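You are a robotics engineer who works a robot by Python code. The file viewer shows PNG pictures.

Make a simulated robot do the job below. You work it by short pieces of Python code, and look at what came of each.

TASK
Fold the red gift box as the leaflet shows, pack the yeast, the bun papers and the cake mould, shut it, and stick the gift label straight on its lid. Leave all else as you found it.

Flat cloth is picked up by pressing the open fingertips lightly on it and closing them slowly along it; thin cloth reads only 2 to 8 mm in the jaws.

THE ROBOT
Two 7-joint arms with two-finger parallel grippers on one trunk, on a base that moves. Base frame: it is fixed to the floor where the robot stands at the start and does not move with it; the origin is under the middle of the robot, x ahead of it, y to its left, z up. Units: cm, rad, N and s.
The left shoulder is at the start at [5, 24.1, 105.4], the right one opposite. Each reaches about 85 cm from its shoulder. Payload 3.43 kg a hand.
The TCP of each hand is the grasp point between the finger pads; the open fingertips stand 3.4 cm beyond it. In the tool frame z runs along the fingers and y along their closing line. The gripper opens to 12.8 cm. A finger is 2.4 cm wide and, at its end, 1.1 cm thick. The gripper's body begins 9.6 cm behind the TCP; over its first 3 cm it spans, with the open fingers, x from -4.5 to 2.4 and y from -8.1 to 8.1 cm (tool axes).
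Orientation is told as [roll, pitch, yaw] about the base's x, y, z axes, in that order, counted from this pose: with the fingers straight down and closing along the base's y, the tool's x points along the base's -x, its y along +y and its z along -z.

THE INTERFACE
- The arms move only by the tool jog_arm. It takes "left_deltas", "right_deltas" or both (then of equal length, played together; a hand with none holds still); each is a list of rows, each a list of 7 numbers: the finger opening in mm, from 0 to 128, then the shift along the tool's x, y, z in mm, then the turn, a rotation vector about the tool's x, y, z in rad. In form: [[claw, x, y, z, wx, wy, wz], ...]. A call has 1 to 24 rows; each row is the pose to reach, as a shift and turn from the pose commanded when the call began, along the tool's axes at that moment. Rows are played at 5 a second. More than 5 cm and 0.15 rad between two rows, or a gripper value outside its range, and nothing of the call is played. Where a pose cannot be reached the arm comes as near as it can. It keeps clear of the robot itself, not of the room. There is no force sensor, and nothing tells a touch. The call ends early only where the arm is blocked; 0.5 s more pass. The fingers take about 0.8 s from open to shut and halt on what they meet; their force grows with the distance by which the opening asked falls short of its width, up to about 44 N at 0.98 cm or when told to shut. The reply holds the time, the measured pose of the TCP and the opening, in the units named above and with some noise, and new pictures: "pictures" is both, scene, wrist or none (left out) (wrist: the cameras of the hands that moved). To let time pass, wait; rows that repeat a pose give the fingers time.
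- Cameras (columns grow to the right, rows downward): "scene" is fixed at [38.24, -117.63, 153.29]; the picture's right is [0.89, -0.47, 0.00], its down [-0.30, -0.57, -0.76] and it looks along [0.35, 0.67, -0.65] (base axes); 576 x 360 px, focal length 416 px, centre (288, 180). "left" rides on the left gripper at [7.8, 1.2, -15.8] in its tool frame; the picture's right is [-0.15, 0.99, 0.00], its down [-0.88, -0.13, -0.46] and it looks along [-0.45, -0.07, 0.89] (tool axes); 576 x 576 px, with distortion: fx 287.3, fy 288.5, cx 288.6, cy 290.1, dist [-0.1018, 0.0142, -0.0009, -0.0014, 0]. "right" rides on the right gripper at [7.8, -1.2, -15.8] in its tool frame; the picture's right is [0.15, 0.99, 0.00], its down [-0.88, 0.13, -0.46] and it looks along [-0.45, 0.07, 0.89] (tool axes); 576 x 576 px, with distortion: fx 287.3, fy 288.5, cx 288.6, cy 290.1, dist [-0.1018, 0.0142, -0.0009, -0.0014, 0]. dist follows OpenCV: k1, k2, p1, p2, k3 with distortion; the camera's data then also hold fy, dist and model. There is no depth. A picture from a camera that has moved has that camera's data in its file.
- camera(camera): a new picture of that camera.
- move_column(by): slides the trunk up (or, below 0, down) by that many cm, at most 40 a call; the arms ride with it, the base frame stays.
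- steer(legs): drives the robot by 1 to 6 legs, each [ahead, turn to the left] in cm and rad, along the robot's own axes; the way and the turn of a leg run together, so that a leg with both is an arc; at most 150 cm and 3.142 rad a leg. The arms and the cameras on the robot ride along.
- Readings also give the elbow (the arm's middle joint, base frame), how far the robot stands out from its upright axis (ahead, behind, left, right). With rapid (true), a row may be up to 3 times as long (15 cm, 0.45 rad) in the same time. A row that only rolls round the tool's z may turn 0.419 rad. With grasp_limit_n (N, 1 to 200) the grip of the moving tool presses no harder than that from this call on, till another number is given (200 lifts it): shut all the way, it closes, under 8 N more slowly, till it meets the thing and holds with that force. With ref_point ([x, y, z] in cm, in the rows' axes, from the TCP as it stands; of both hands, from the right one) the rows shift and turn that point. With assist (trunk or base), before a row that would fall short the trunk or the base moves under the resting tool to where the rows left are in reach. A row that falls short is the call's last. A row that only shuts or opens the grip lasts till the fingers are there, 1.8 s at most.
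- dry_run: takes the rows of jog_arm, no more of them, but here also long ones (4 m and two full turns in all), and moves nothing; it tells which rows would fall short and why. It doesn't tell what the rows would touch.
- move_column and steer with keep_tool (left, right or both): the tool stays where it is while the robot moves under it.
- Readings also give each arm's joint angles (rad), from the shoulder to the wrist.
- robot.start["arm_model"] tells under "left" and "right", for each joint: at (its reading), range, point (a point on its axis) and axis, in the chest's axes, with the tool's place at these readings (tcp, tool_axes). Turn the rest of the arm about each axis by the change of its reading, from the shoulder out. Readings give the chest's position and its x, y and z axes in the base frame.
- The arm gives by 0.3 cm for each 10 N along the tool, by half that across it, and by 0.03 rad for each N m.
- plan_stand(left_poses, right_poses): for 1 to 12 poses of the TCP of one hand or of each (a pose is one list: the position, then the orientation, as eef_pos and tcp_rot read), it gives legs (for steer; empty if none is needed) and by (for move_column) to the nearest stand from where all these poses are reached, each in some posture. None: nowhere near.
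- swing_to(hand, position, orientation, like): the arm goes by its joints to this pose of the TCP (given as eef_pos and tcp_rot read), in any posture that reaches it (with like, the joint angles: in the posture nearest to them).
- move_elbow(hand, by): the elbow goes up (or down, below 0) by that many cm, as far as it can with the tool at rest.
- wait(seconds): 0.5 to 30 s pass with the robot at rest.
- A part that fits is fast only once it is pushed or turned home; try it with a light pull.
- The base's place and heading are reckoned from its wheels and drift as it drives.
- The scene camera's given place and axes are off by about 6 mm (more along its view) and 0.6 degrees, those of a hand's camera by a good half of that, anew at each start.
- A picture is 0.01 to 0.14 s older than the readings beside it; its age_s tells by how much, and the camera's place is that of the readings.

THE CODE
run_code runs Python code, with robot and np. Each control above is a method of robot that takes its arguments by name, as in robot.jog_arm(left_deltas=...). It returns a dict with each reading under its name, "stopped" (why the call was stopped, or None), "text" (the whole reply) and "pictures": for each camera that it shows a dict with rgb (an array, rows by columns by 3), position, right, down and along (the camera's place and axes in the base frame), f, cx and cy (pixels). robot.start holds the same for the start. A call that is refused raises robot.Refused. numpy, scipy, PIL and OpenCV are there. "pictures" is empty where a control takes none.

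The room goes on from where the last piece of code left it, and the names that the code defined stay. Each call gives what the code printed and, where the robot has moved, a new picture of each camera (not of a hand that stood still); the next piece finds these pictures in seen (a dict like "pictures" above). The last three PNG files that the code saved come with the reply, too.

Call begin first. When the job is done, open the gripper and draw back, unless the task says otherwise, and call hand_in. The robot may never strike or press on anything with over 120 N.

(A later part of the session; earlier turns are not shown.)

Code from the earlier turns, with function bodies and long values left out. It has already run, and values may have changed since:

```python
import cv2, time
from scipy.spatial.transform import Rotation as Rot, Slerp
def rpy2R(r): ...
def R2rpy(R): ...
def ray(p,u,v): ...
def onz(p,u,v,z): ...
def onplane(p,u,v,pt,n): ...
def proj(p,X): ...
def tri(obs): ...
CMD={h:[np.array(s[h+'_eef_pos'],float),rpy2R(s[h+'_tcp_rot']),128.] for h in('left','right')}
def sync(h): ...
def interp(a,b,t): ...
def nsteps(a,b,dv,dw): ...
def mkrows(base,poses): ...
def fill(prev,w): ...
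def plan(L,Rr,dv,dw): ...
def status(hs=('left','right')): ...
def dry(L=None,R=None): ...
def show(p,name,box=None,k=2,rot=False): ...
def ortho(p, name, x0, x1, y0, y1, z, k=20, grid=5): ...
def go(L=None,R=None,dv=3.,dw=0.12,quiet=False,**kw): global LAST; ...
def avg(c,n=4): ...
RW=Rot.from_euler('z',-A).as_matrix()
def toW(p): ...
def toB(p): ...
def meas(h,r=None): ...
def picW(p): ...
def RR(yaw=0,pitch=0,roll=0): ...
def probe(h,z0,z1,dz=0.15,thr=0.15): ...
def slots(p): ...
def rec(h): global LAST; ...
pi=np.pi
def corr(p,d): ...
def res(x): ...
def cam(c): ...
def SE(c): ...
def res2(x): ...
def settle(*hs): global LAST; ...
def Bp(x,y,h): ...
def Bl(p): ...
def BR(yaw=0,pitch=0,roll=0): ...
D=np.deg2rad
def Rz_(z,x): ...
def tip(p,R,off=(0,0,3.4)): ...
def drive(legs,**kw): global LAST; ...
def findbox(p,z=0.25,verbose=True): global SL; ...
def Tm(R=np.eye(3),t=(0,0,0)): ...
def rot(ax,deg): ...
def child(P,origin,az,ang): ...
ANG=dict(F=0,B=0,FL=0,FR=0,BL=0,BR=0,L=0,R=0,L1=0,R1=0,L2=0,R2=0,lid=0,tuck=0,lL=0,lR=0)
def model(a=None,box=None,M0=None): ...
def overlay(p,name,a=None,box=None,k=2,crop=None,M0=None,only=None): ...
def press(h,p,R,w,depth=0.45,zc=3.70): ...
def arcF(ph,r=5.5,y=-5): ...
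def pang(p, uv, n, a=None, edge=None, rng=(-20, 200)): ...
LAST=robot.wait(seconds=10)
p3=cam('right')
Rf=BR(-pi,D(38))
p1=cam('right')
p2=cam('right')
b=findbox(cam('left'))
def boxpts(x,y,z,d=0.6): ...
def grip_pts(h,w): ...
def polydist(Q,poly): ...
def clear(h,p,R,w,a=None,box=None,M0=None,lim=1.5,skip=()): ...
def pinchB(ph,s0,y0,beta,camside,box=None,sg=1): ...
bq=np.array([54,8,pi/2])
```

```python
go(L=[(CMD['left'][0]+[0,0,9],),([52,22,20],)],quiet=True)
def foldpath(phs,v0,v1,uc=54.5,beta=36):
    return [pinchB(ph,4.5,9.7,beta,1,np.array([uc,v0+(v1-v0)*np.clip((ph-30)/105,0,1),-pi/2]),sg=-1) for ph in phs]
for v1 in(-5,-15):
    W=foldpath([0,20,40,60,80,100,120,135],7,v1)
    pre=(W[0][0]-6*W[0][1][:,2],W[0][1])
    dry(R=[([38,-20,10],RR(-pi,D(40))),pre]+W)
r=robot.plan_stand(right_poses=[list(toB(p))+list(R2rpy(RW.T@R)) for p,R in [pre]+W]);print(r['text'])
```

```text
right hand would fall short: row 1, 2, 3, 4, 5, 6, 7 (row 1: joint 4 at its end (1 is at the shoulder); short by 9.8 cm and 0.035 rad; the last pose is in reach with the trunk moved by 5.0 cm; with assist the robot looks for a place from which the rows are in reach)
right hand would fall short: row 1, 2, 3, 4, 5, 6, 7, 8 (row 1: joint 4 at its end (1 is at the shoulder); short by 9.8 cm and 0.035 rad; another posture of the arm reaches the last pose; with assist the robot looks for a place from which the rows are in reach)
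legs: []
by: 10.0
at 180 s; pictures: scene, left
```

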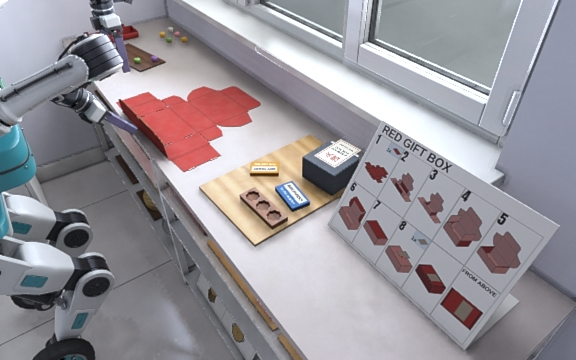

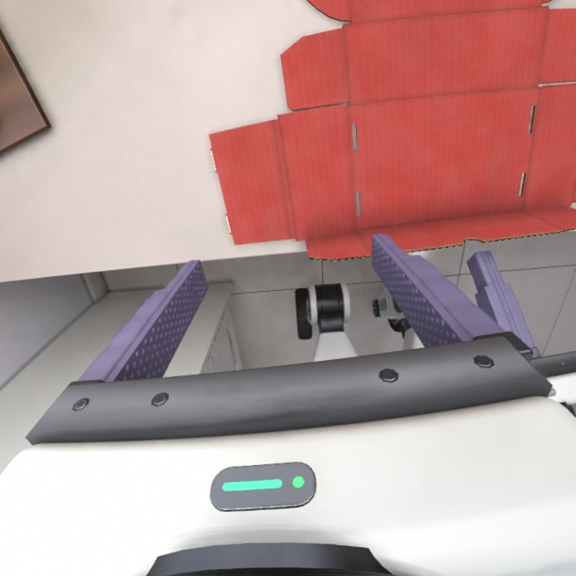

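```python
AM=robot.start['arm_model']
def fk(h,q,full=False):
    m=AM[h];R=np.eye(3);t=np.zeros(3);ax=[];pt=[]
    for i in range(7):
        a=np.array(m['axis'][i]);a=a/np.linalg.norm(a);p=np.array(m['point'][i]);ax.append(R@a);pt.append(R@p+t)
        Ri=Rot.from_rotvec(a*(q[i]-m['at'][i])).as_matrix();t=t+R@(p-Ri@p);R=R@Ri
    P=R@np.array(m['tcp'])+t;RT=R@np.array(m['tool_axes']).T
    return (P,RT,np.array(ax),np.array(pt)) if full else (P,RT)
def chest(): return toW(LAST['chest position'])
def ik(h,p,R,q0,c,iters=60):
    q=np.array(q0,float);rg=np.array(AM[h]['range']);p=np.array(p)-c;mid=rg.mean(1);half=(rg[:,1]-rg[:,0])/2
    for it in range(iters):
        P,RT,ax,pt=fk(h,q,True);e=np.r_[(p-P)/30,Rot.from_matrix(R@RT.T).as_rotvec()]
        J=np.r_[np.cross(ax,P-pt).T/30,ax.T];Jp=J.T@np.linalg.inv(J@J.T+1e-3*np.eye(6))
        g=-((q-mid)/half)**5*0.15*(it<iters-10)
        dq=Jp@e+(np.eye(7)-Jp@J)@g;dq*=min(1,0.3/np.abs(dq).max());q=np.clip(q+dq,rg[:,0],rg[:,1])
    P,RT,ax,pt=fk(h,q,True)
    return q,np.linalg.norm(p-P)+30*Rot.from_matrix(R@RT.T).magnitude(),pt[3]+c,pt[5]+c
def ikpath(h,W,c,q0=None):
    q=LAST[h+'_joint angles'] if q0 is None else q0
    for w in W:
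        q,e,el,wr=ik(h,w[0],w[1],q,c);print('   err %.1f'%e,q,'elbow',el.round(0),'wrist',wr.round(0))
print(chest(),fk('right',LAST['right_joint angles'])[0]+chest(),meas('right')[0])
W=foldpath([0,30,60,90,120,135],7,-10);pre=(W[0][0]-6*W[0][1][:,2],W[0][1])
for c in([-7,0,31],[-12,0,25],[-5,0,41]):
    print(c);ikpath('right',[pre]+W,np.array(c,float))
```

```text
[ 3.37 -0.16 31.78] [44.08 -0.94  7.17] [43.97 -0.95  7.21]
[-7, 0, 31]
   err 0.0 [-0.15  0.71 -0.62  1.98 -2.06 -0.19  0.95] elbow [ -4. -43.   7.] wrist [ 18. -24.   0.]
   err 0.0 [ 0.07  0.62 -0.77  1.86 -1.66 -0.19  0.59] elbow [  1. -41.   5.] wrist [ 23. -21.   0.]
   err 0.0 [ 0.62  0.82 -1.27  2.13 -0.33 -0.7  -0.74] elbow [ 11. -46.  13.] wrist [ 23. -18.  10.]
   err 0.0 [ 0.88  0.78 -1.35  2.26  0.08 -1.18 -1.3 ] elbow [ 16. -45.  16.] wrist [ 23. -15.  18.]
   err 0.0 [ 1.15  0.6  -1.54  2.23  0.22 -1.63 -1.58] elbow [ 22. -40.  20.] wrist [ 23. -10.  21.]
   err 0.0 [ 1.48  0.34 -1.95  2.08  0.43 -1.87 -1.61] elbow [ 28. -33.  27.] wrist [23. -5. 18.]
   err 0.0 [ 1.63  0.14 -2.2   1.99  0.61 -1.89 -1.55] elbow [ 29. -27.  32.] wrist [23. -3. 15.]
[-12, 0, 25]
   err 0.0 [-0.12  0.49 -0.35  2.04 -2.08  0.2   0.93] elbow [ -8. -38.  -3.] wrist [ 18. -24.   0.]
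   err 0.0 [ 0.    0.21 -0.28  1.89 -2.06  0.39  0.73] elbow [ -5. -30.  -5.] wrist [ 23. -21.   0.]
   err 0.0 [ 0.13  0.11 -0.29  2.1  -2.74  0.93  0.94] elbow [ -1. -27.  -5.] wrist [ 23. -18.  10.]
   err 0.0 [ 0.85  0.67 -1.03  2.17 -2.83  1.23  1.54] elbow [ 13. -42.   9.] wrist [ 23. -15.  18.]
   err 0.0 [ 1.65  0.57 -1.81  2.12 -2.57  1.43  1.72] elbow [ 20. -39.  27.] wrist [ 23. -10.  21.]
   err 0.0 [ 1.9   0.25 -2.15  2.   -2.37  1.58  1.63] elbow [ 22. -30.  34.] wrist [23. -5. 18.]
   err 0.0 [ 1.9   0.11 -2.26  1.92 -2.32  1.66  1.54] elbow [ 23. -26.  34.] wrist [23. -3. 15.]
[-5, 0, 41]
   err 0.0 [ 0.05  0.73 -1.04  1.64 -2.16 -0.59  1.12] elbow [  2. -43.  17.] wrist [ 18. -24.   0.]
   err 0.0 [ 0.36  0.66 -1.35  1.52 -1.85 -0.67  0.98] elbow [ 10. -42.  17.] wrist [ 23. -21.   0.]
   err 0.0 [ 0.36  0.73 -1.22  1.9  -0.76 -0.54 -0.51] elbow [  9. -43.  19.] wrist [ 23. -18.  10.]
   err 0.0 [ 0.58  0.74 -1.34  2.1  -0.25 -1.01 -1.25] elbow [ 14. -44.  21.] wrist [ 23. -15.  18.]
   err 0.0 [ 0.66  0.58 -1.37  2.1  -0.17 -1.49 -1.72] elbow [ 17. -39.  20.] wrist [ 23. -10.  21.]
   err 0.0 [ 0.61  0.39 -1.39  1.93 -0.37 -1.78 -2.16] elbow [ 17. -34.  17.] wrist [23. -5. 18.]
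   err 0.0 [ 0.48  0.31 -1.3   1.81 -0.61 -1.79 -2.43] elbow [ 14. -32.  14.] wrist [23. -3. 15.]
at 180 s; pictures: none, as the robot has not moved
```

```python
go(R=[(CMD['right'][0]+[0,-3,8],),([48,-25,22],RR(-pi))],quiet=True)
go(L=[(Bp(-7.5,2.8,15),BR(1.5*pi),30)]);settle('left')
pl=cam('left');b=findbox(pl);print(b)
overlay(pl,'a.png',k=2,crop=(0,0,576,400))
```

```text
left pos [49.2   5.36 15.  ] rpy [-0.001, -0.001, -1.496] w 2.98 err [ 0.07  0.2  -0.  ] rerr [-0.001, 0.001, 0.009] q [2.11, 0.27, -2.06, 1.6, -1.03, 1.27, 2.76]
slots [1, 2, 3] [[61.36, -7.76], [52.34, 13.16], [59.93, 13.66]]
[56.86  2.71  0.07]
at 186 s; pictures: scene, right, left, a.png
```

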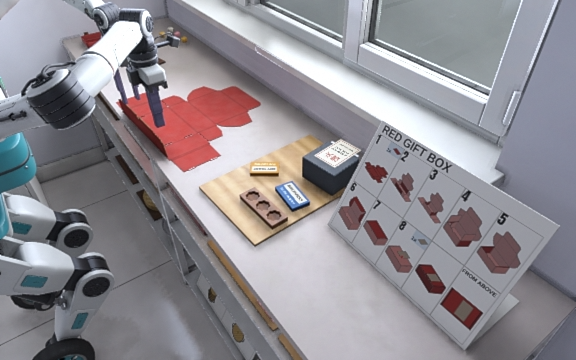

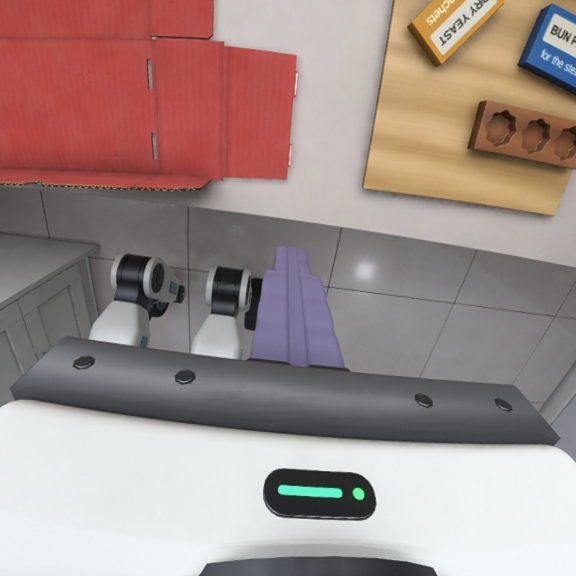

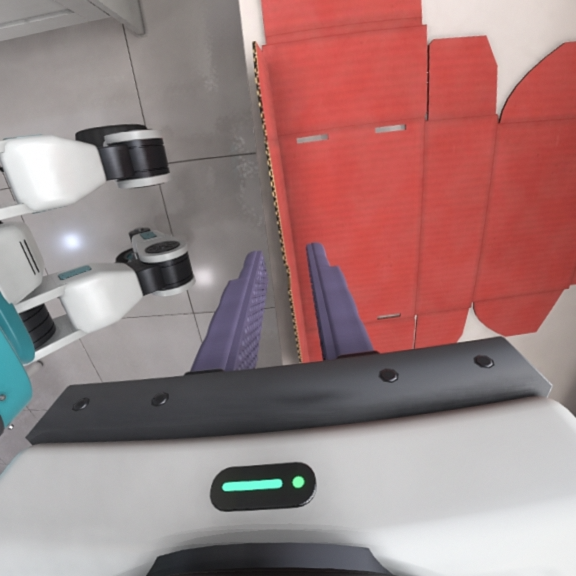

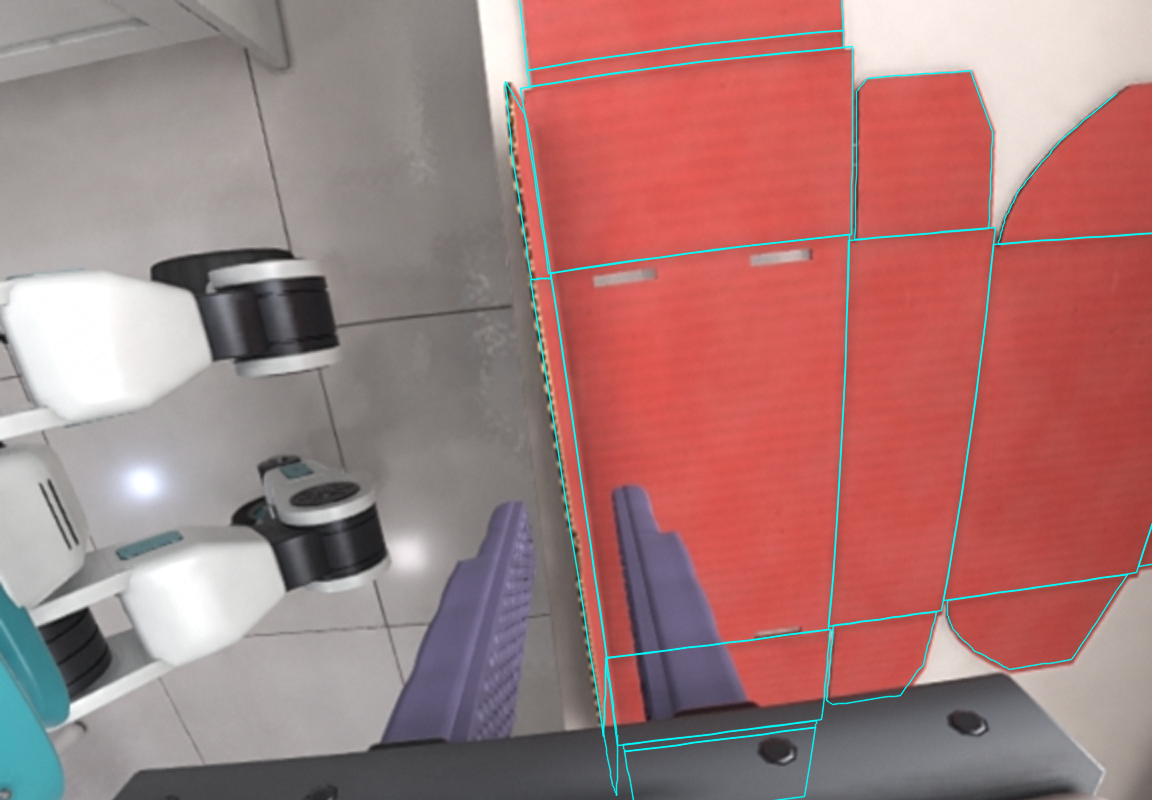

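```python
BOX=b
go(L=[(Bp(-7.35,2.8,6.5),BR(1.5*pi),30)],dv=1.5,quiet=True)
go(L=[(None,None,0)],grasp_limit_n=25)
def movebox(h,targets,dh=0.0,n=None,dv=1.2,dw=0.08):
    global BOX
    loc=Bl(CMD[h][0]);Rl=rot('z',-np.rad2deg(BOX[2]))@CMD[h][1];W=[];b0=BOX.copy()
    for b1 in targets:
        b1=np.array(b1,float);m=max(1,int(abs(b1[2]-b0[2])/0.08))
        for t in np.linspace(0,1,m+1)[1:]:
            BOX=b0+(b1-b0)*t;W.append((Bp(loc[0],loc[1],loc[2]+dh),rot('z',np.rad2deg(BOX[2]))@Rl))
        b0=b1
    W.append((W[-1][0]-[0,0,dh],))
    go(**{h[0].upper():W},dv=dv,dw=dw*1.1)
movebox('left',[[57,8,0],[56,8,-0.8]],dh=0.1)
```

```text
left pos [49.43  4.94  6.53] rpy [-0.001, -0.001, -1.507] w 0.25 err [ 0.09 -0.07  0.03] rerr [-0.001, 0.001, -0.003] q [1.97, 0.23, -2.15, 1.61, -1.15, 1.11, 2.8]
left pos [52.96 15.24  6.5 ] rpy [0.0, -0.001, -2.372] w 0.25 err [ 0.07  0.01 -0.  ] rerr [-0.001, 0.001, -0.001] q [1.91, 0.5, -2.11, 1.6, -1.26, 1.21, 1.73]
at 194 s; pictures: scene, left
```

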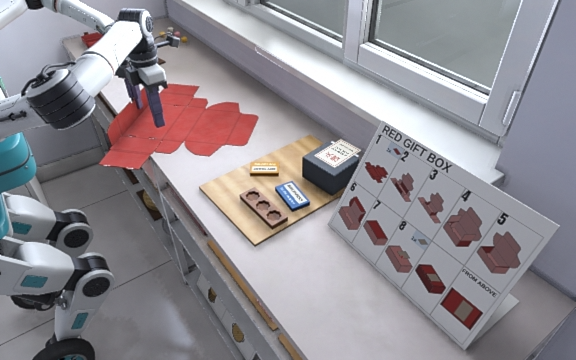

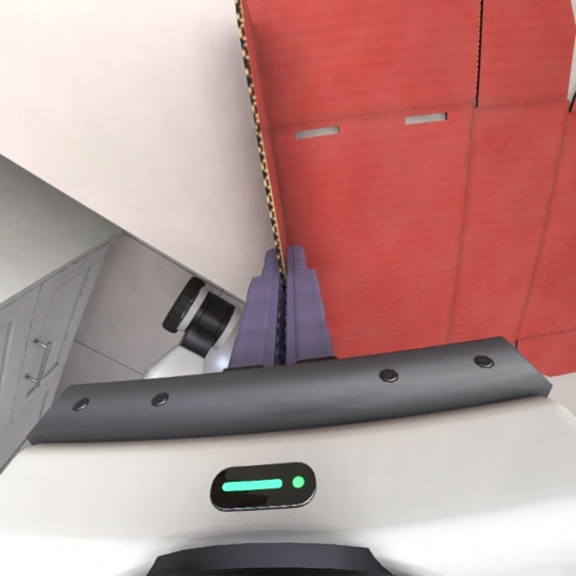

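```python
movebox('left',[[54.5,8,-pi/2]],dh=0.1)
go(L=[(None,None,30),(CMD['left'][0]+[0,0,9],)],quiet=True,grasp_limit_n=200)
go(L=[([50,12,20],RR(pi),60)],R=[([46,-14,22],RR(-pi))]);settle('left','right')
pl=cam('left');print(findbox(pl));pr=cam('right');print(findbox(pr))
overlay(pr,'a.png',k=2,crop=(0,0,576,400))
```

```text
left pos [57.44 15.13  6.4 ] rpy [0.002, -0.003, -3.14] w 0.25 err [ 0.14 -0.22 -0.1 ] rerr [-0.002, 0.003, 0.002] q [1.82, 0.44, -2.02, 1.36, -1.27, 1.29, 0.84]
left pos [50.15 11.92 19.81] rpy [0.001, 0.001, 3.139] w 6.04 err [ 0.15 -0.08 -0.19] rerr [-0.001, -0.001, -0.002] q [2.1, 0.48, -1.92, 1.61, -1.11, 1.48, 1.03]
right pos [ 46.07 -14.25  22.17] rpy [0.002, 0.002, -3.139] w 0.0 err [ 0.07 -0.25  0.17] rerr [-0.002, -0.002, 0.003] q [2.14, 0.61, -1.83, 1.78, -1.11, 1.55, 1.1]
slots [] []
None
slots [] []
None
at 200 s; pictures: scene, right, left, a.png
```

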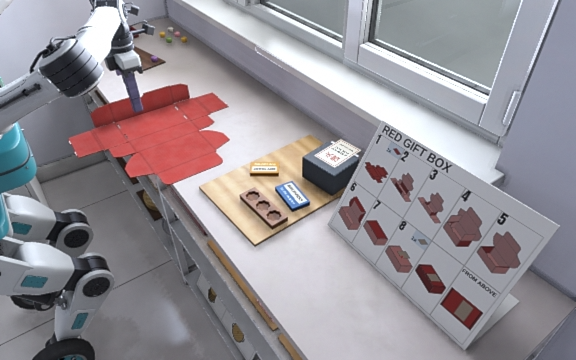

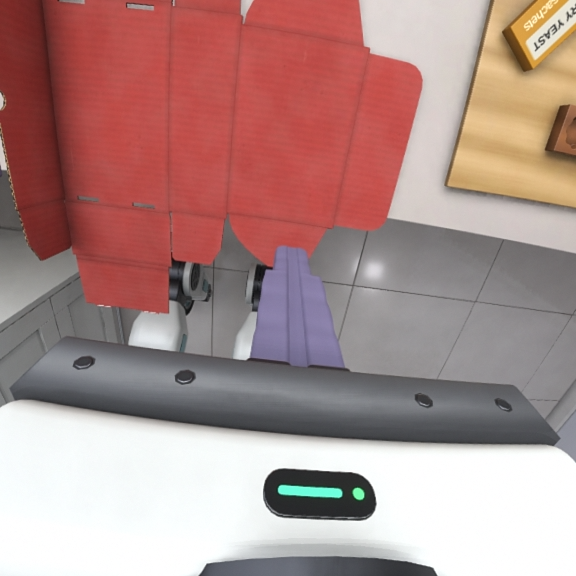

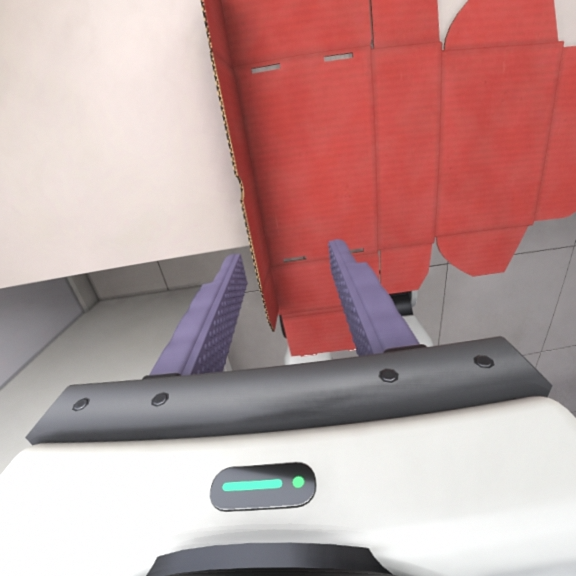

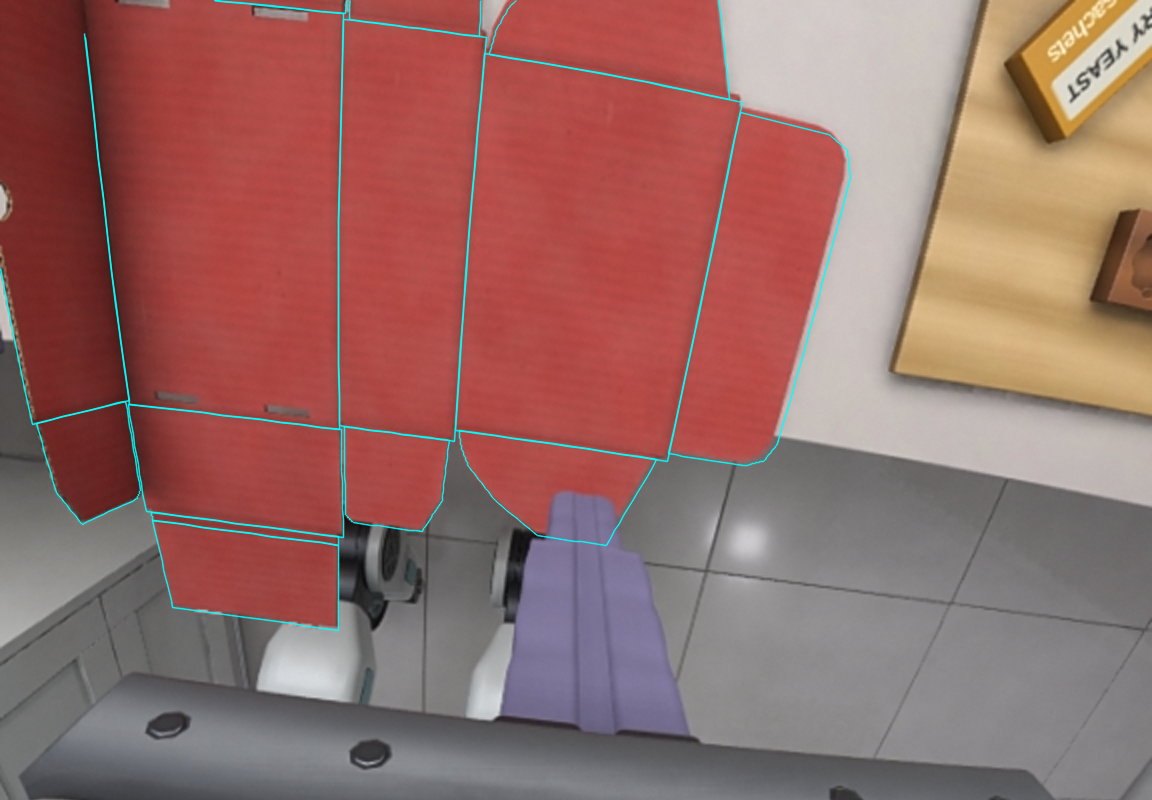

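```python
def column(by,**kw):
    global LAST
    r=robot.move_column(by=by,**kw);LAST=robot.wait(seconds=0.5);sync('left');sync('right');print(r['stopped'],chest(),LAST['trunk travel left (down, up)'])
column(9)
go(R=[([30,-45,22],RR(-pi+0.3,-0.6),128)])
```

```text
None [ 3.32  0.04 40.4 ] [-31.8, 8.4]
right pos [ 29.62 -44.82  21.89] rpy [-0.001, -0.6, -2.851] w 12.79 err [-0.38  0.18 -0.11] rerr [0.001, 0.0, -0.01] q [2.27, 1.34, -2.35, 1.92, -1.32, 2.02, 0.25]
at 205 s; pictures: scene, right, left
```

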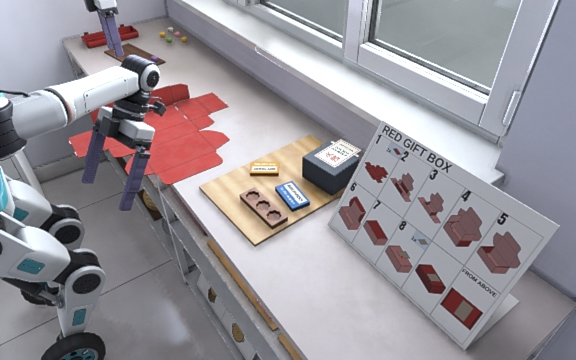

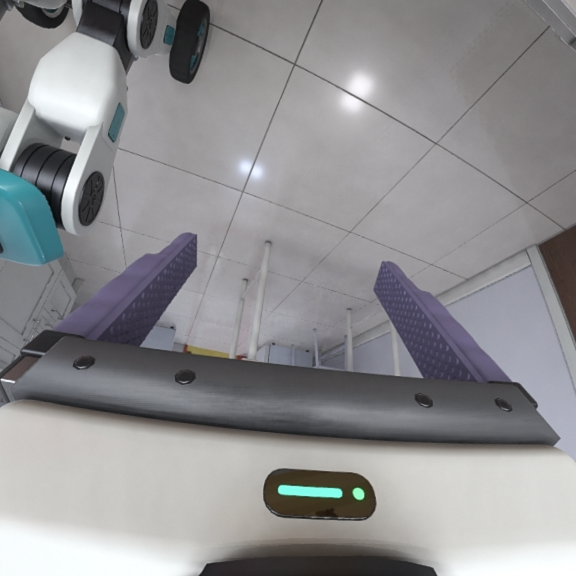

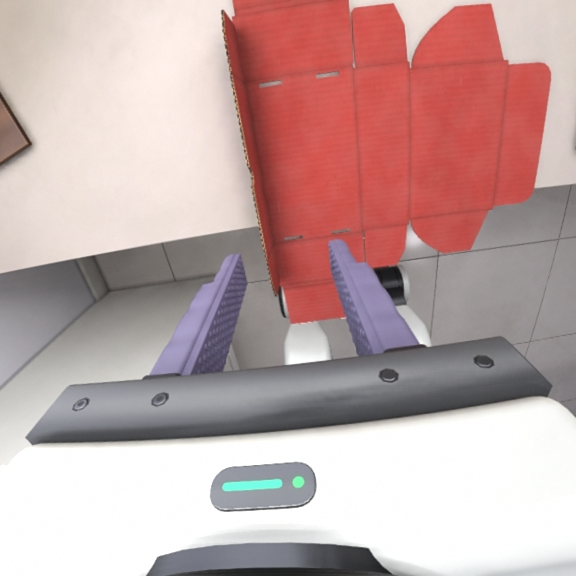

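```python
pr=SE('right');leg=onz(pr,268,243,-74);print(leg,onz(pr,246,280,-74))
assert leg[0]<-60
go(R=[([42,-30,18],RR(-pi),30)],quiet=True)
drive([[-8,0]])
def slots2(p,z=0.25):
    out=[];k=30
    for i,(x,y) in enumerate([[-3.78,-10.7],[3.78,-10.7],[-3.78,10.7],[3.78,10.7]]):
        X=Bp(x,y,z);d=X-p['position']
        if d@p['along']<0.55*np.linalg.norm(d): continue
        uv=proj(p,X)[0]
        if not(5<uv[0]<571 and 5<uv[1]<345): continue
        xs=x+(np.arange(6*k)+.5)/k-3;ys=y+(np.arange(108)+.5)/k-1.8
        g=np.stack(np.meshgrid(xs,ys,indexing='ij'),-1).reshape(-1,2);c,s_=np.cos(BOX[2]),np.sin(BOX[2])
        G=np.c_[g@np.array([[c,s_],[-s_,c]])+BOX[:2],np.full(len(g),z)]
        m=proj(p,G).astype(np.float32).reshape(len(xs),len(ys),2);o=cv2.remap(p['rgb'],m[...,0],m[...,1],cv2.INTER_CUBIC).astype(float)
        rd=(o[...,0]-o[...,1])/(o[...,0]+o[...,1]+1);m0=np.median(rd)
        if m0<0.15: continue
        n,lab,st,ce=cv2.connectedComponentsWithStats((rd<m0*0.6).astype(np.uint8))
        for j in range(1,n):
            if 2.5*k<st[j,3]<3.5*k and 0.15*k<st[j,2]<0.9*k and st[j,0]>0 and st[j,1]>0:
                out.append((i,(x,y),Bp(x-3+(ce[j,1]+.5)/k,y-1.8+(ce[j,0]+.5)/k,z)[:2]))
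    return out
def findbox(p,z=0.25):
    o=slots2(p,z);print('slots',[i for i,_,_ in o],end=' ')
    if len(o)<2: return None
    l=np.array([a for _,a,_ in o]);pts=np.array([a for _,_,a in o])
    a=l-l.mean(0);b=pts-pts.mean(0);th=np.arctan2((a[:,0]*b[:,1]-a[:,1]*b[:,0]).sum(),(a*b).sum())
    c,s_=np.cos(th),np.sin(th);t=pts.mean(0)-np.array([[c,-s_],[s_,c]])@l.mean(0)
    print(np.round([t[0],t[1],th],3).tolist());return np.array([t[0],t[1],th])
go(L=[([48,14,25],)],quiet=True);settle('left')
b=findbox(cam('left'));BOX=b
W=foldpath([0,20,40,60,80,100,120,135],BOX[1],-10,BOX[0]);pre=(W[0][0]-9*W[0][1][:,2],W[0][1])
dry(R=[([36,-28,8],RR(-pi,D(40))),pre]+W)
```

```text
[-87.18 -74.92 -74.  ] [-135.58  -75.74  -74.  ]
None [-4.62, -0.26, 0.119] [-4.62  0.32]
slots [0, 1, 2, 3] [54.607, 8.124, -1.571]
right hand would fall short: row 6, 7, 8, 9, 10 (row 6: the arm would meet the robot's body; short by 2.1 cm and 0.349 rad; another posture of the arm reaches the last pose; with assist the robot looks for a place from which the rows are in reach)
at 211 s; pictures: scene, right, left
```

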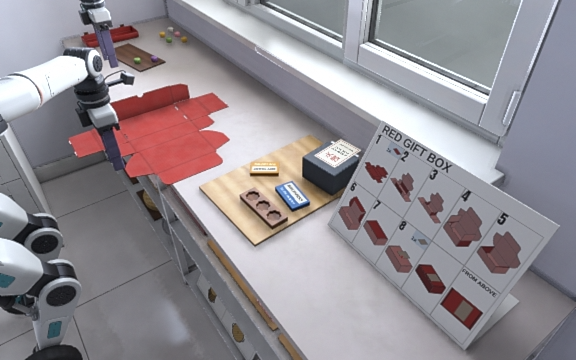

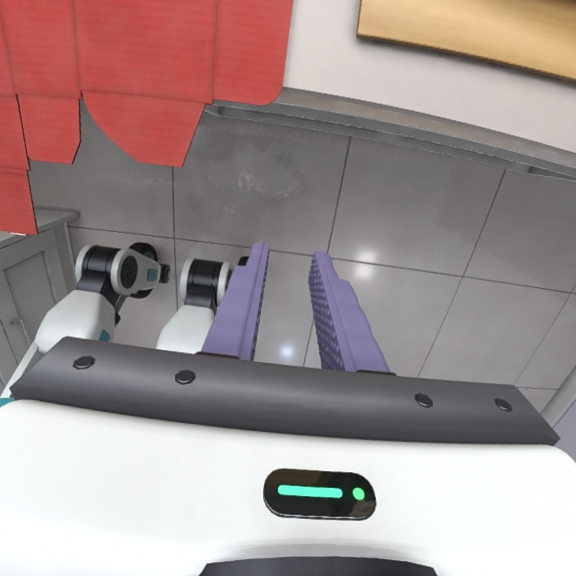

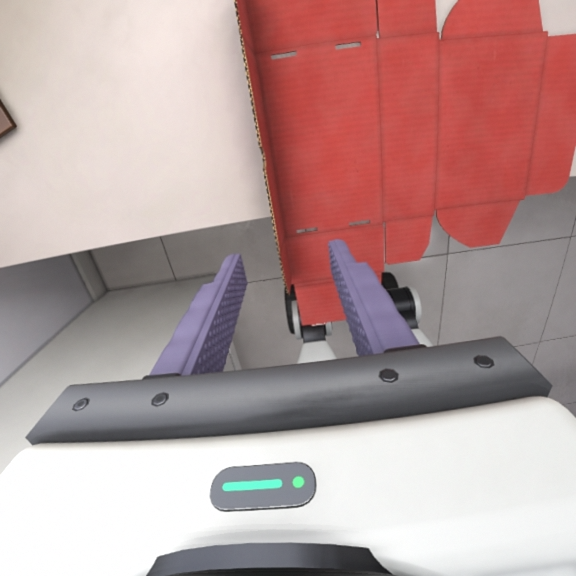

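```python
def foldbox(ph,du,dv_,b0,dyaw=0):
    t=np.clip((ph-30)/105,0,1);t2=np.clip((ph-45)/55,0,1)
    return np.array([b0[0]+du*t2,b0[1]+dv_*t,b0[2]+dyaw*t2])
def foldpath(phs,du,dv_,cs=1,beta=36,dyaw=0):
    return [pinchB(ph,4.5,9.7,beta,cs,foldbox(ph,du,dv_,BOX,dyaw),sg=-1) for ph in phs]
phs=[0,20,40,60,80,100,120,135]
for cs in(1,-1):
  for du,dv_ in[(0,-5),(10,-18),(10,-5)]:
    W=foldpath(phs,du,dv_,cs);pre=(W[0][0]-9*W[0][1][:,2],W[0][1]);print(cs,du,dv_,end=': ')
    dry(R=[([36,-28,8],RR(-pi if cs==1 else -pi/2,D(40) if cs==1 else 0)),pre]+W)
W=foldpath(phs,10,-18,1);pre=(W[0][0]-9*W[0][1][:,2],W[0][1]);ikpath('right',[([36,-28,8],RR(-pi,D(40))),pre]+W,chest())
```

```text
1 0 -5: right hand would fall short: row 5, 6, 7, 8, 9, 10 (row 5: the arm would meet the robot's body; short by 0.3 cm and 0.052 rad; another posture of the arm reaches the last pose; with assist the robot looks for a place from which the rows are in reach)
1 10 -18: right hand would fall short: row 6, 7, 8, 9, 10 (row 6: the arm would meet the robot's body; short by 3.0 cm and 0.297 rad; another posture of the arm reaches the last pose; with assist the robot looks for a place from which the rows are in reach)
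1 10 -5: right hand would fall short: row 5, 6, 7, 8, 9, 10 (row 5: the arm would meet the robot's body; short by 0.3 cm and 0.052 rad; another posture of the arm reaches the last pose; with assist the robot looks for a place from which the rows are in reach)
-1 0 -5: right hand would fall short: row 6, 7, 8 (row 6: the arm would meet the robot's body; short by 1.8 cm and 0.454 rad; another posture of the arm reaches the last pose; with assist the robot looks for a place from which the rows are in reach)
-1 10 -18: right hand would fall short: row 6, 7, 8 (row 6: the arm would meet the robot's body; short by 3.1 cm and 0.384 rad; another posture of the arm reaches the last pose; with assist the robot looks for a place from which the rows are in reach)
-1 10 -5: right hand would fall short: row 6, 7, 8 (row 6: the arm would meet the robot's body; short by 3.3 cm and 0.454 rad; another posture of the arm reaches the last pose; with assist the robot looks for a place from which the rows are in reach)
   err 0.0 [ 0.86  1.33 -1.48  2.42 -2.86  1.11  1.42] elbow [  8. -54.  35.] wrist [ 21. -28.  26.]
   err 0.0 [ 0.07  0.81 -1.18  1.7  -2.04 -0.7   1.02] elbow [  3. -45.  18.] wrist [ 16. -25.   0.]
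   err 0.0 [ 0.36  0.64 -1.36  1.54 -1.81 -0.67  0.93] elbow [ 10. -41.  17.] wrist [ 23. -19.   0.]
   err 0.0 [ 0.26  0.69 -1.14  1.81 -1.13 -0.43 -0.09] elbow [  8. -42.  17.] wrist [ 23. -18.   7.]
   err 0.0 [ 0.44  0.74 -1.28  2.   -0.51 -0.71 -0.84] elbow [ 11. -44.  19.] wrist [ 23. -16.  13.]
   err 0.0 [ 0.6   0.7  -1.3   2.04 -0.19 -0.99 -1.3 ] elbow [ 15. -42.  20.] wrist [ 26. -14.  18.]
   err 0.0 [ 0.76  0.59 -1.35  1.94 -0.05 -1.23 -1.61] elbow [ 19. -40.  22.] wrist [ 29. -11.  20.]
   err 0.0 [ 0.91  0.46 -1.46  1.76  0.   -1.41 -1.82] elbow [ 23. -36.  23.] wrist [33. -8. 20.]
   err 0.0 [ 0.96  0.35 -1.58  1.65 -0.04 -1.6  -1.99] elbow [ 25. -33.  24.] wrist [33. -4. 18.]
   err 0.0 [ 0.95  0.27 -1.64  1.52 -0.13 -1.69 -2.14] elbow [ 25. -31.  23.] wrist [33. -3. 15.]
at 211 s; pictures: scene
```

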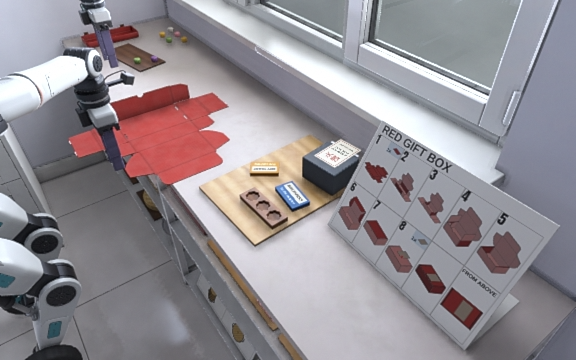

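```python
def swing(h,p,R,like):
    global LAST
    r=robot.swing_to(hand=h,position=[float(x) for x in toB(p)],orientation=[float(x) for x in R2rpy(RW.T@R)],like=[float(x) for x in like]);LAST=r
    if r['stopped']: print('STOPPED',r['stopped'])
    settle(h);status([h])
go(R=[([32,-32,14],)],quiet=True)
p0=pre[0]+[-2,-8,5]
q,e,el,wr=ik('right',p0,pre[1],[0.07,0.81,-1.18,1.7,-2.04,-0.7,1.02],chest());print(p0,q,e,el,wr)
swing('right',p0,pre[1],q)
for du,dv_ in[(0,-5),(10,-18),(10,-10)]:
    W=foldpath(phs,du,dv_,1);print(du,dv_,end=': ');dry(R=[pre]+W)
```

```text
[ 32.87 -18.91   5.2 ] [ 0.15  1.14 -1.31  1.9  -1.96 -0.83  1.09] 3.5777198596642033e-14 [  3.16 -51.51  26.19] [ 13.77 -32.78   5.2 ]
right pos [ 32.84 -19.04   5.27] rpy [-1.57, 0.002, 2.202] w 2.96 err [0. 0. 0.] rerr [0.0, 0.0, 0.0] q [0.16, 1.14, -1.32, 1.89, -1.97, -0.83, 1.1]
0 -5: every row is in reach
10 -18: every row is in reach
10 -10: every row is in reach
at 216 s; pictures: scene, right
```

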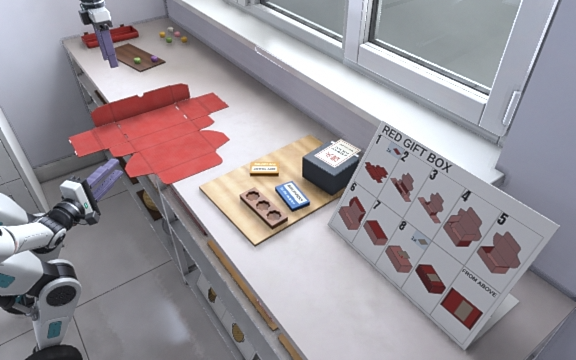

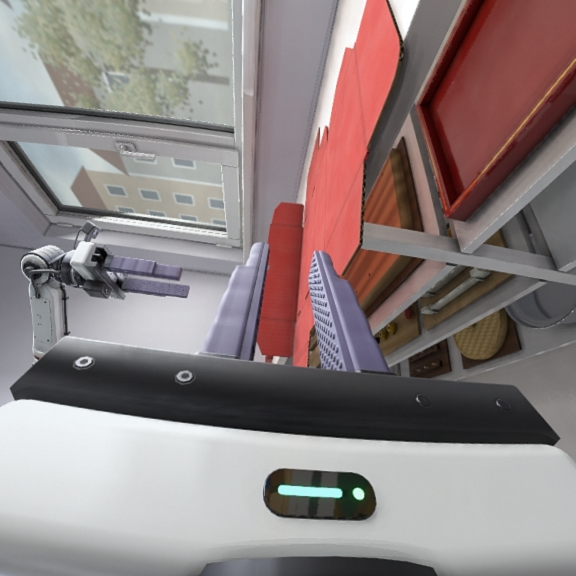

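```python
Rl=RR(1.5*pi,-0.45)
go(L=[([48,30,24],Rl,128)],quiet=True)
W0=foldpath([0],0,0)[0]
go(R=[(W0[0]-12*W0[1][:,2]+[0,0,3],W0[1],30),(W0[0]-12*W0[1][:,2],)],dv=2,quiet=True);settle('right')
go(R=[(W0[0]-5*W0[1][:,2],W0[1])],dv=1.2)
overlay(cam('right'),'a.png',k=2,crop=(100,0,476,400))
```

```text
right pos [38.23 -8.39  0.3 ] rpy [-1.57, -0.004, 2.198] w 2.96 err [0.12 0.17 0.1 ] rerr [0.003, 0.003, -0.001] q [0.23, 0.74, -1.3, 1.64, -1.9, -0.69, 0.95]
at 223 s; pictures: scene, right, left, a.png
```

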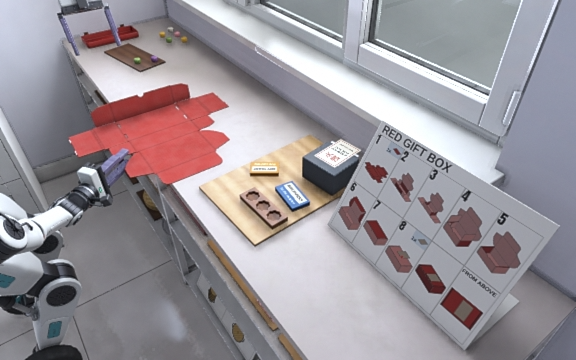

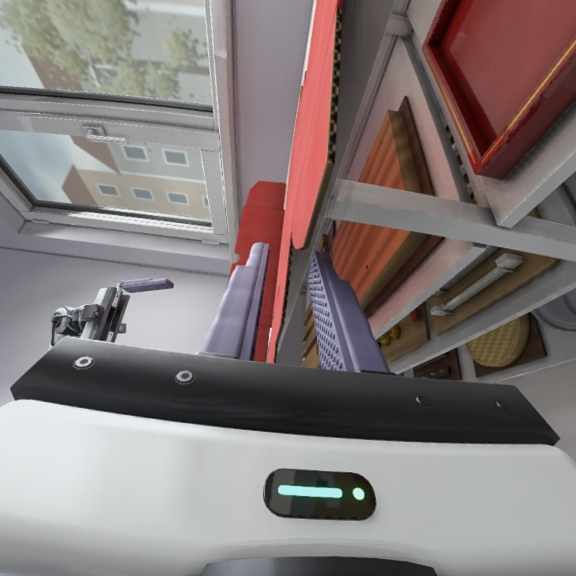

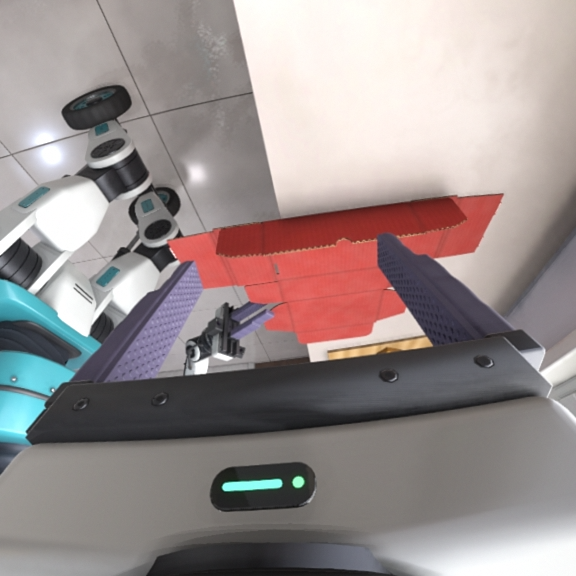

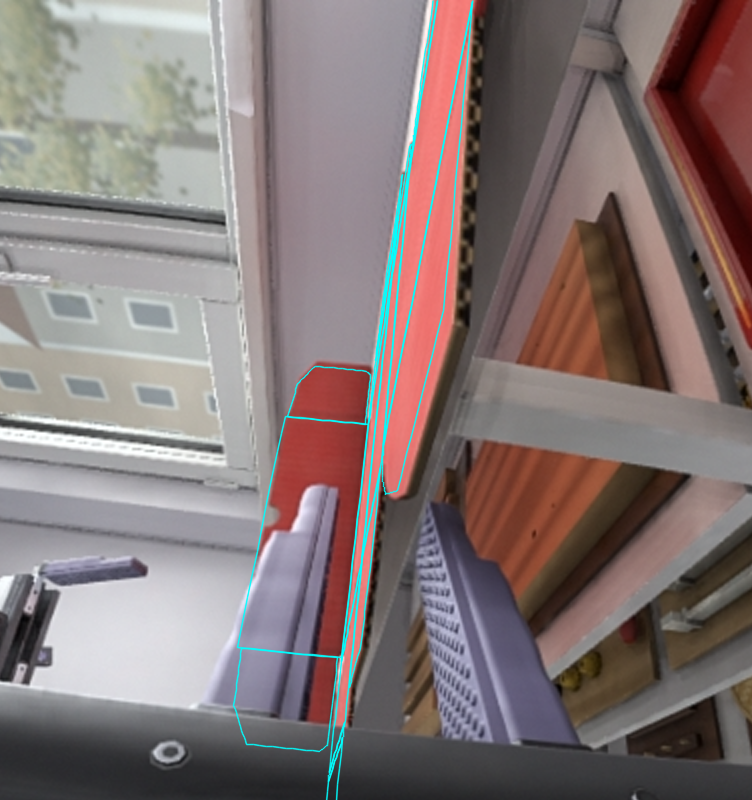

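```python
go(R=[(W0[0]-[0,0,0.05],W0[1])],dv=1.0)
go(R=[(None,None,0)],grasp_limit_n=200)
B0=BOX.copy()
def fp(ph,du=8,dv_=-12,dh=0):
    p,R=pinchB(ph,4.5,9.7,36,1,foldbox(ph,du,dv_,B0),sg=-1);return (p+[0,0,dh],R)
go(R=[fp(t) for t in range(5,61,5)],dv=1.5,dw=0.09)
pl=cam('left');overlay(pl,'a.png',dict(B=60),foldbox(60,8,-12,B0),k=3,crop=(120,120,540,380))
overlay(cam('scene'),'b.png',dict(B=60),foldbox(60,8,-12,B0),k=5,crop=(50,50,280,210))
```

```text
right pos [42.19 -5.44  0.01] rpy [-1.569, -0.004, 2.198] w 2.96 err [ 0.04  0.18 -0.14] rerr [0.002, 0.004, -0.001] q [0.31, 0.62, -1.28, 1.54, -1.87, -0.62, 0.94]
right pos [42.21 -5.45  0.24] rpy [-1.57, -0.002, 2.198] w 0.23 err [0.06 0.18 0.09] rerr [0.001, 0.002, -0.001] q [0.31, 0.62, -1.28, 1.54, -1.87, -0.62, 0.94]
right pos [44.3  -5.65  5.94] rpy [-0.788, 0.767, 2.531] w 0.23 err [-0.04  0.16  0.11] rerr [0.012, 0.003, 0.0] q [0.74, 0.66, -1.47, 2.03, -0.2, -1.04, -1.17]
at 229 s; pictures: scene, right, a.png, b.png
```

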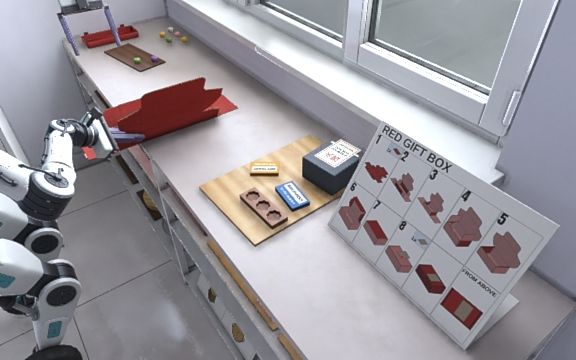

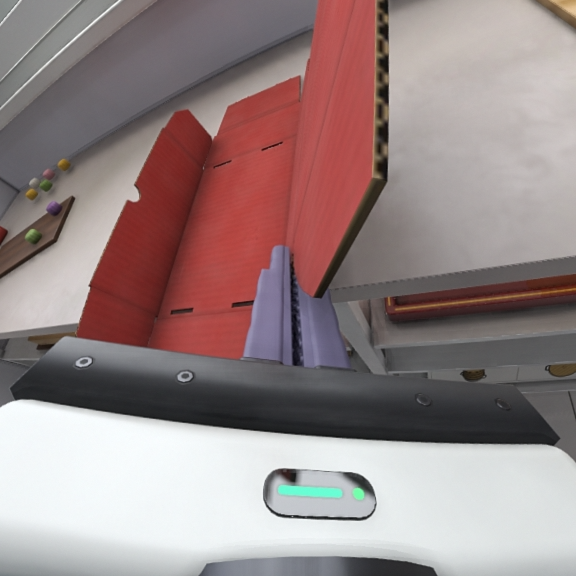

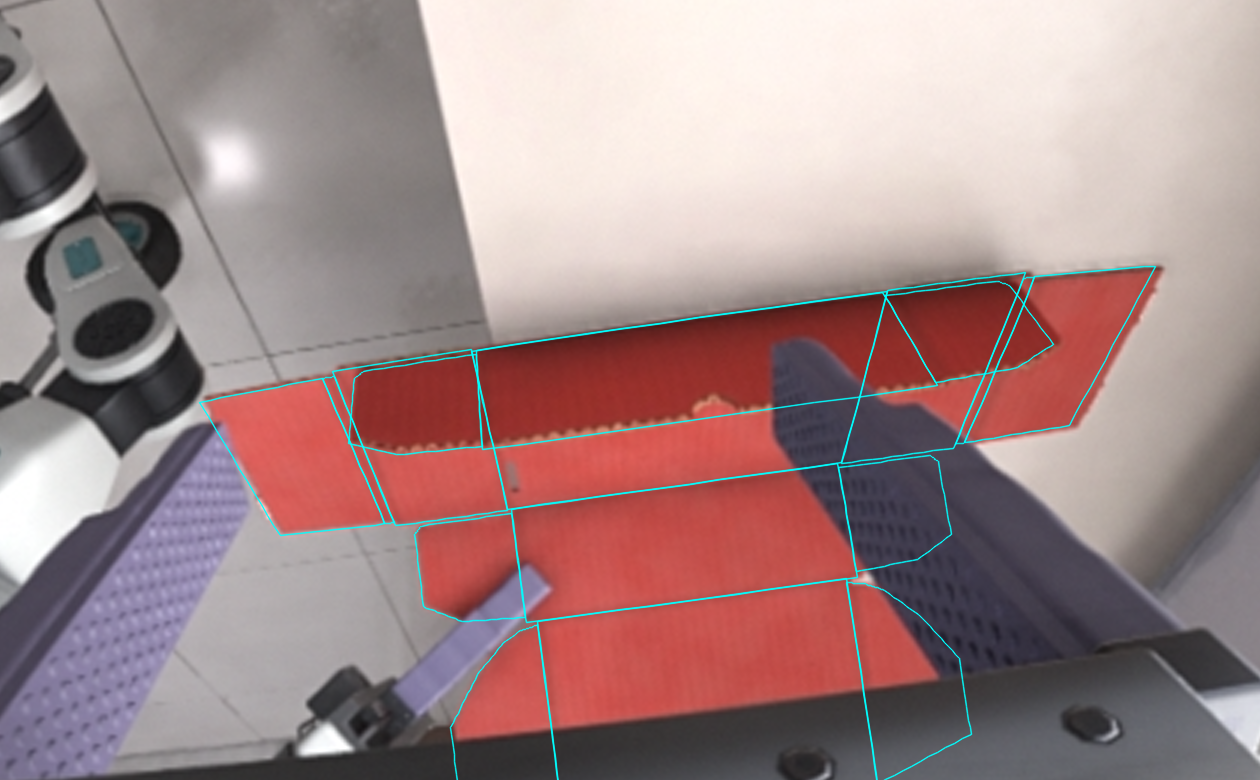

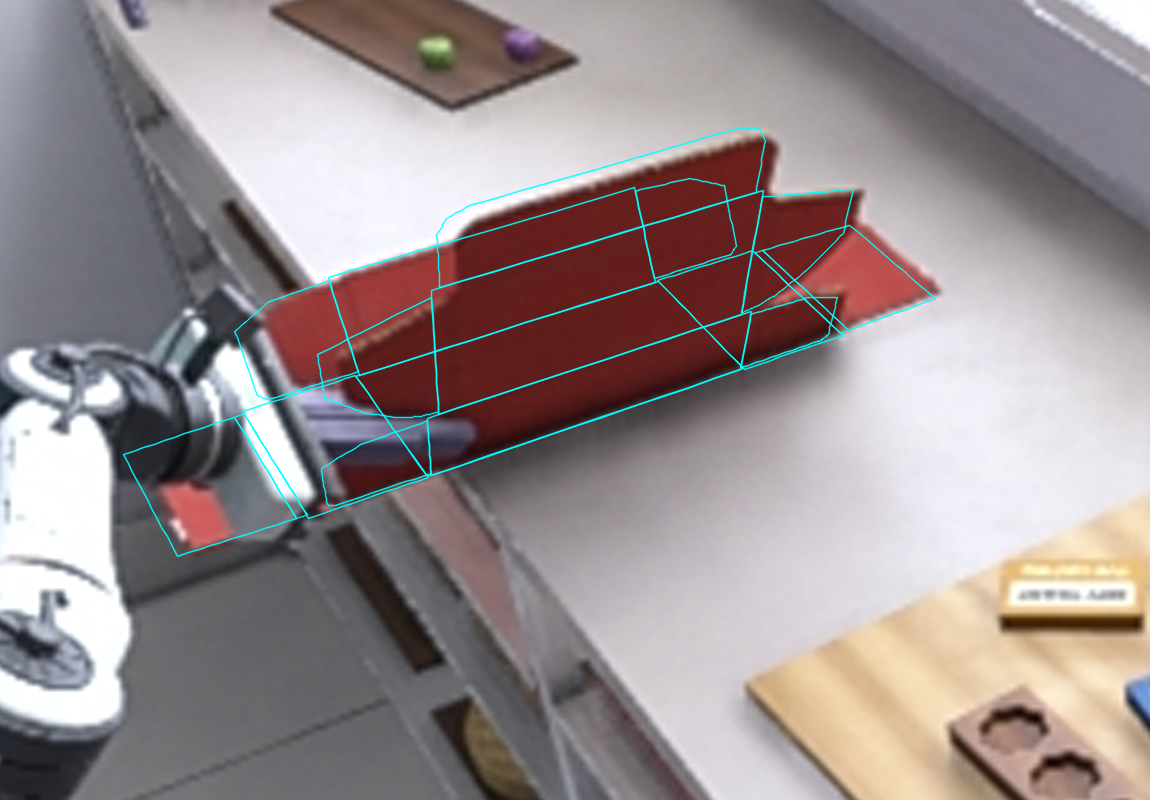

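```python
go(R=[fp(t) for t in list(range(65,131,5))+[134]],dv=1.5,dw=0.09)
BOX=foldbox(134,8,-12,B0)
overlay(cam('right'),'a.png',dict(B=134),k=2,crop=(0,0,576,380))
def fq(ph): return pinchB(ph,4.5,9.7,36,1,BOX,sg=-1)
go(R=[fq(t) for t in (128,120,112,104,96,88)],dv=1.5,dw=0.09)
go(R=[(None,None,25)],quiet=True);LAST=robot.wait(seconds=1)
pr=cam('right');b=findbox(pr)
overlay(pr,'b.png',dict(B=88),k=2,crop=(0,0,576,380))
```

```text
right pos [50.19 -6.52  4.95] rpy [1.013, 0.626, -2.395] w 0.23 err [ 0.03 -0.02  0.08] rerr [0.01, 0.003, -0.01] q [1.05, 0.09, -1.78, 1.44, 0.04, -1.78, -2.0]
right pos [ 50.24 -11.34   6.86] rpy [-0.064, 0.941, 3.084] w 0.23 err [ 0.08 -0.1   0.17] rerr [0.003, 0.0, -0.006] q [0.97, 0.6, -1.54, 1.9, 0.04, -1.28, -1.58]
slots [0]
at 236 s; pictures: scene, right, a.png, b.png
```

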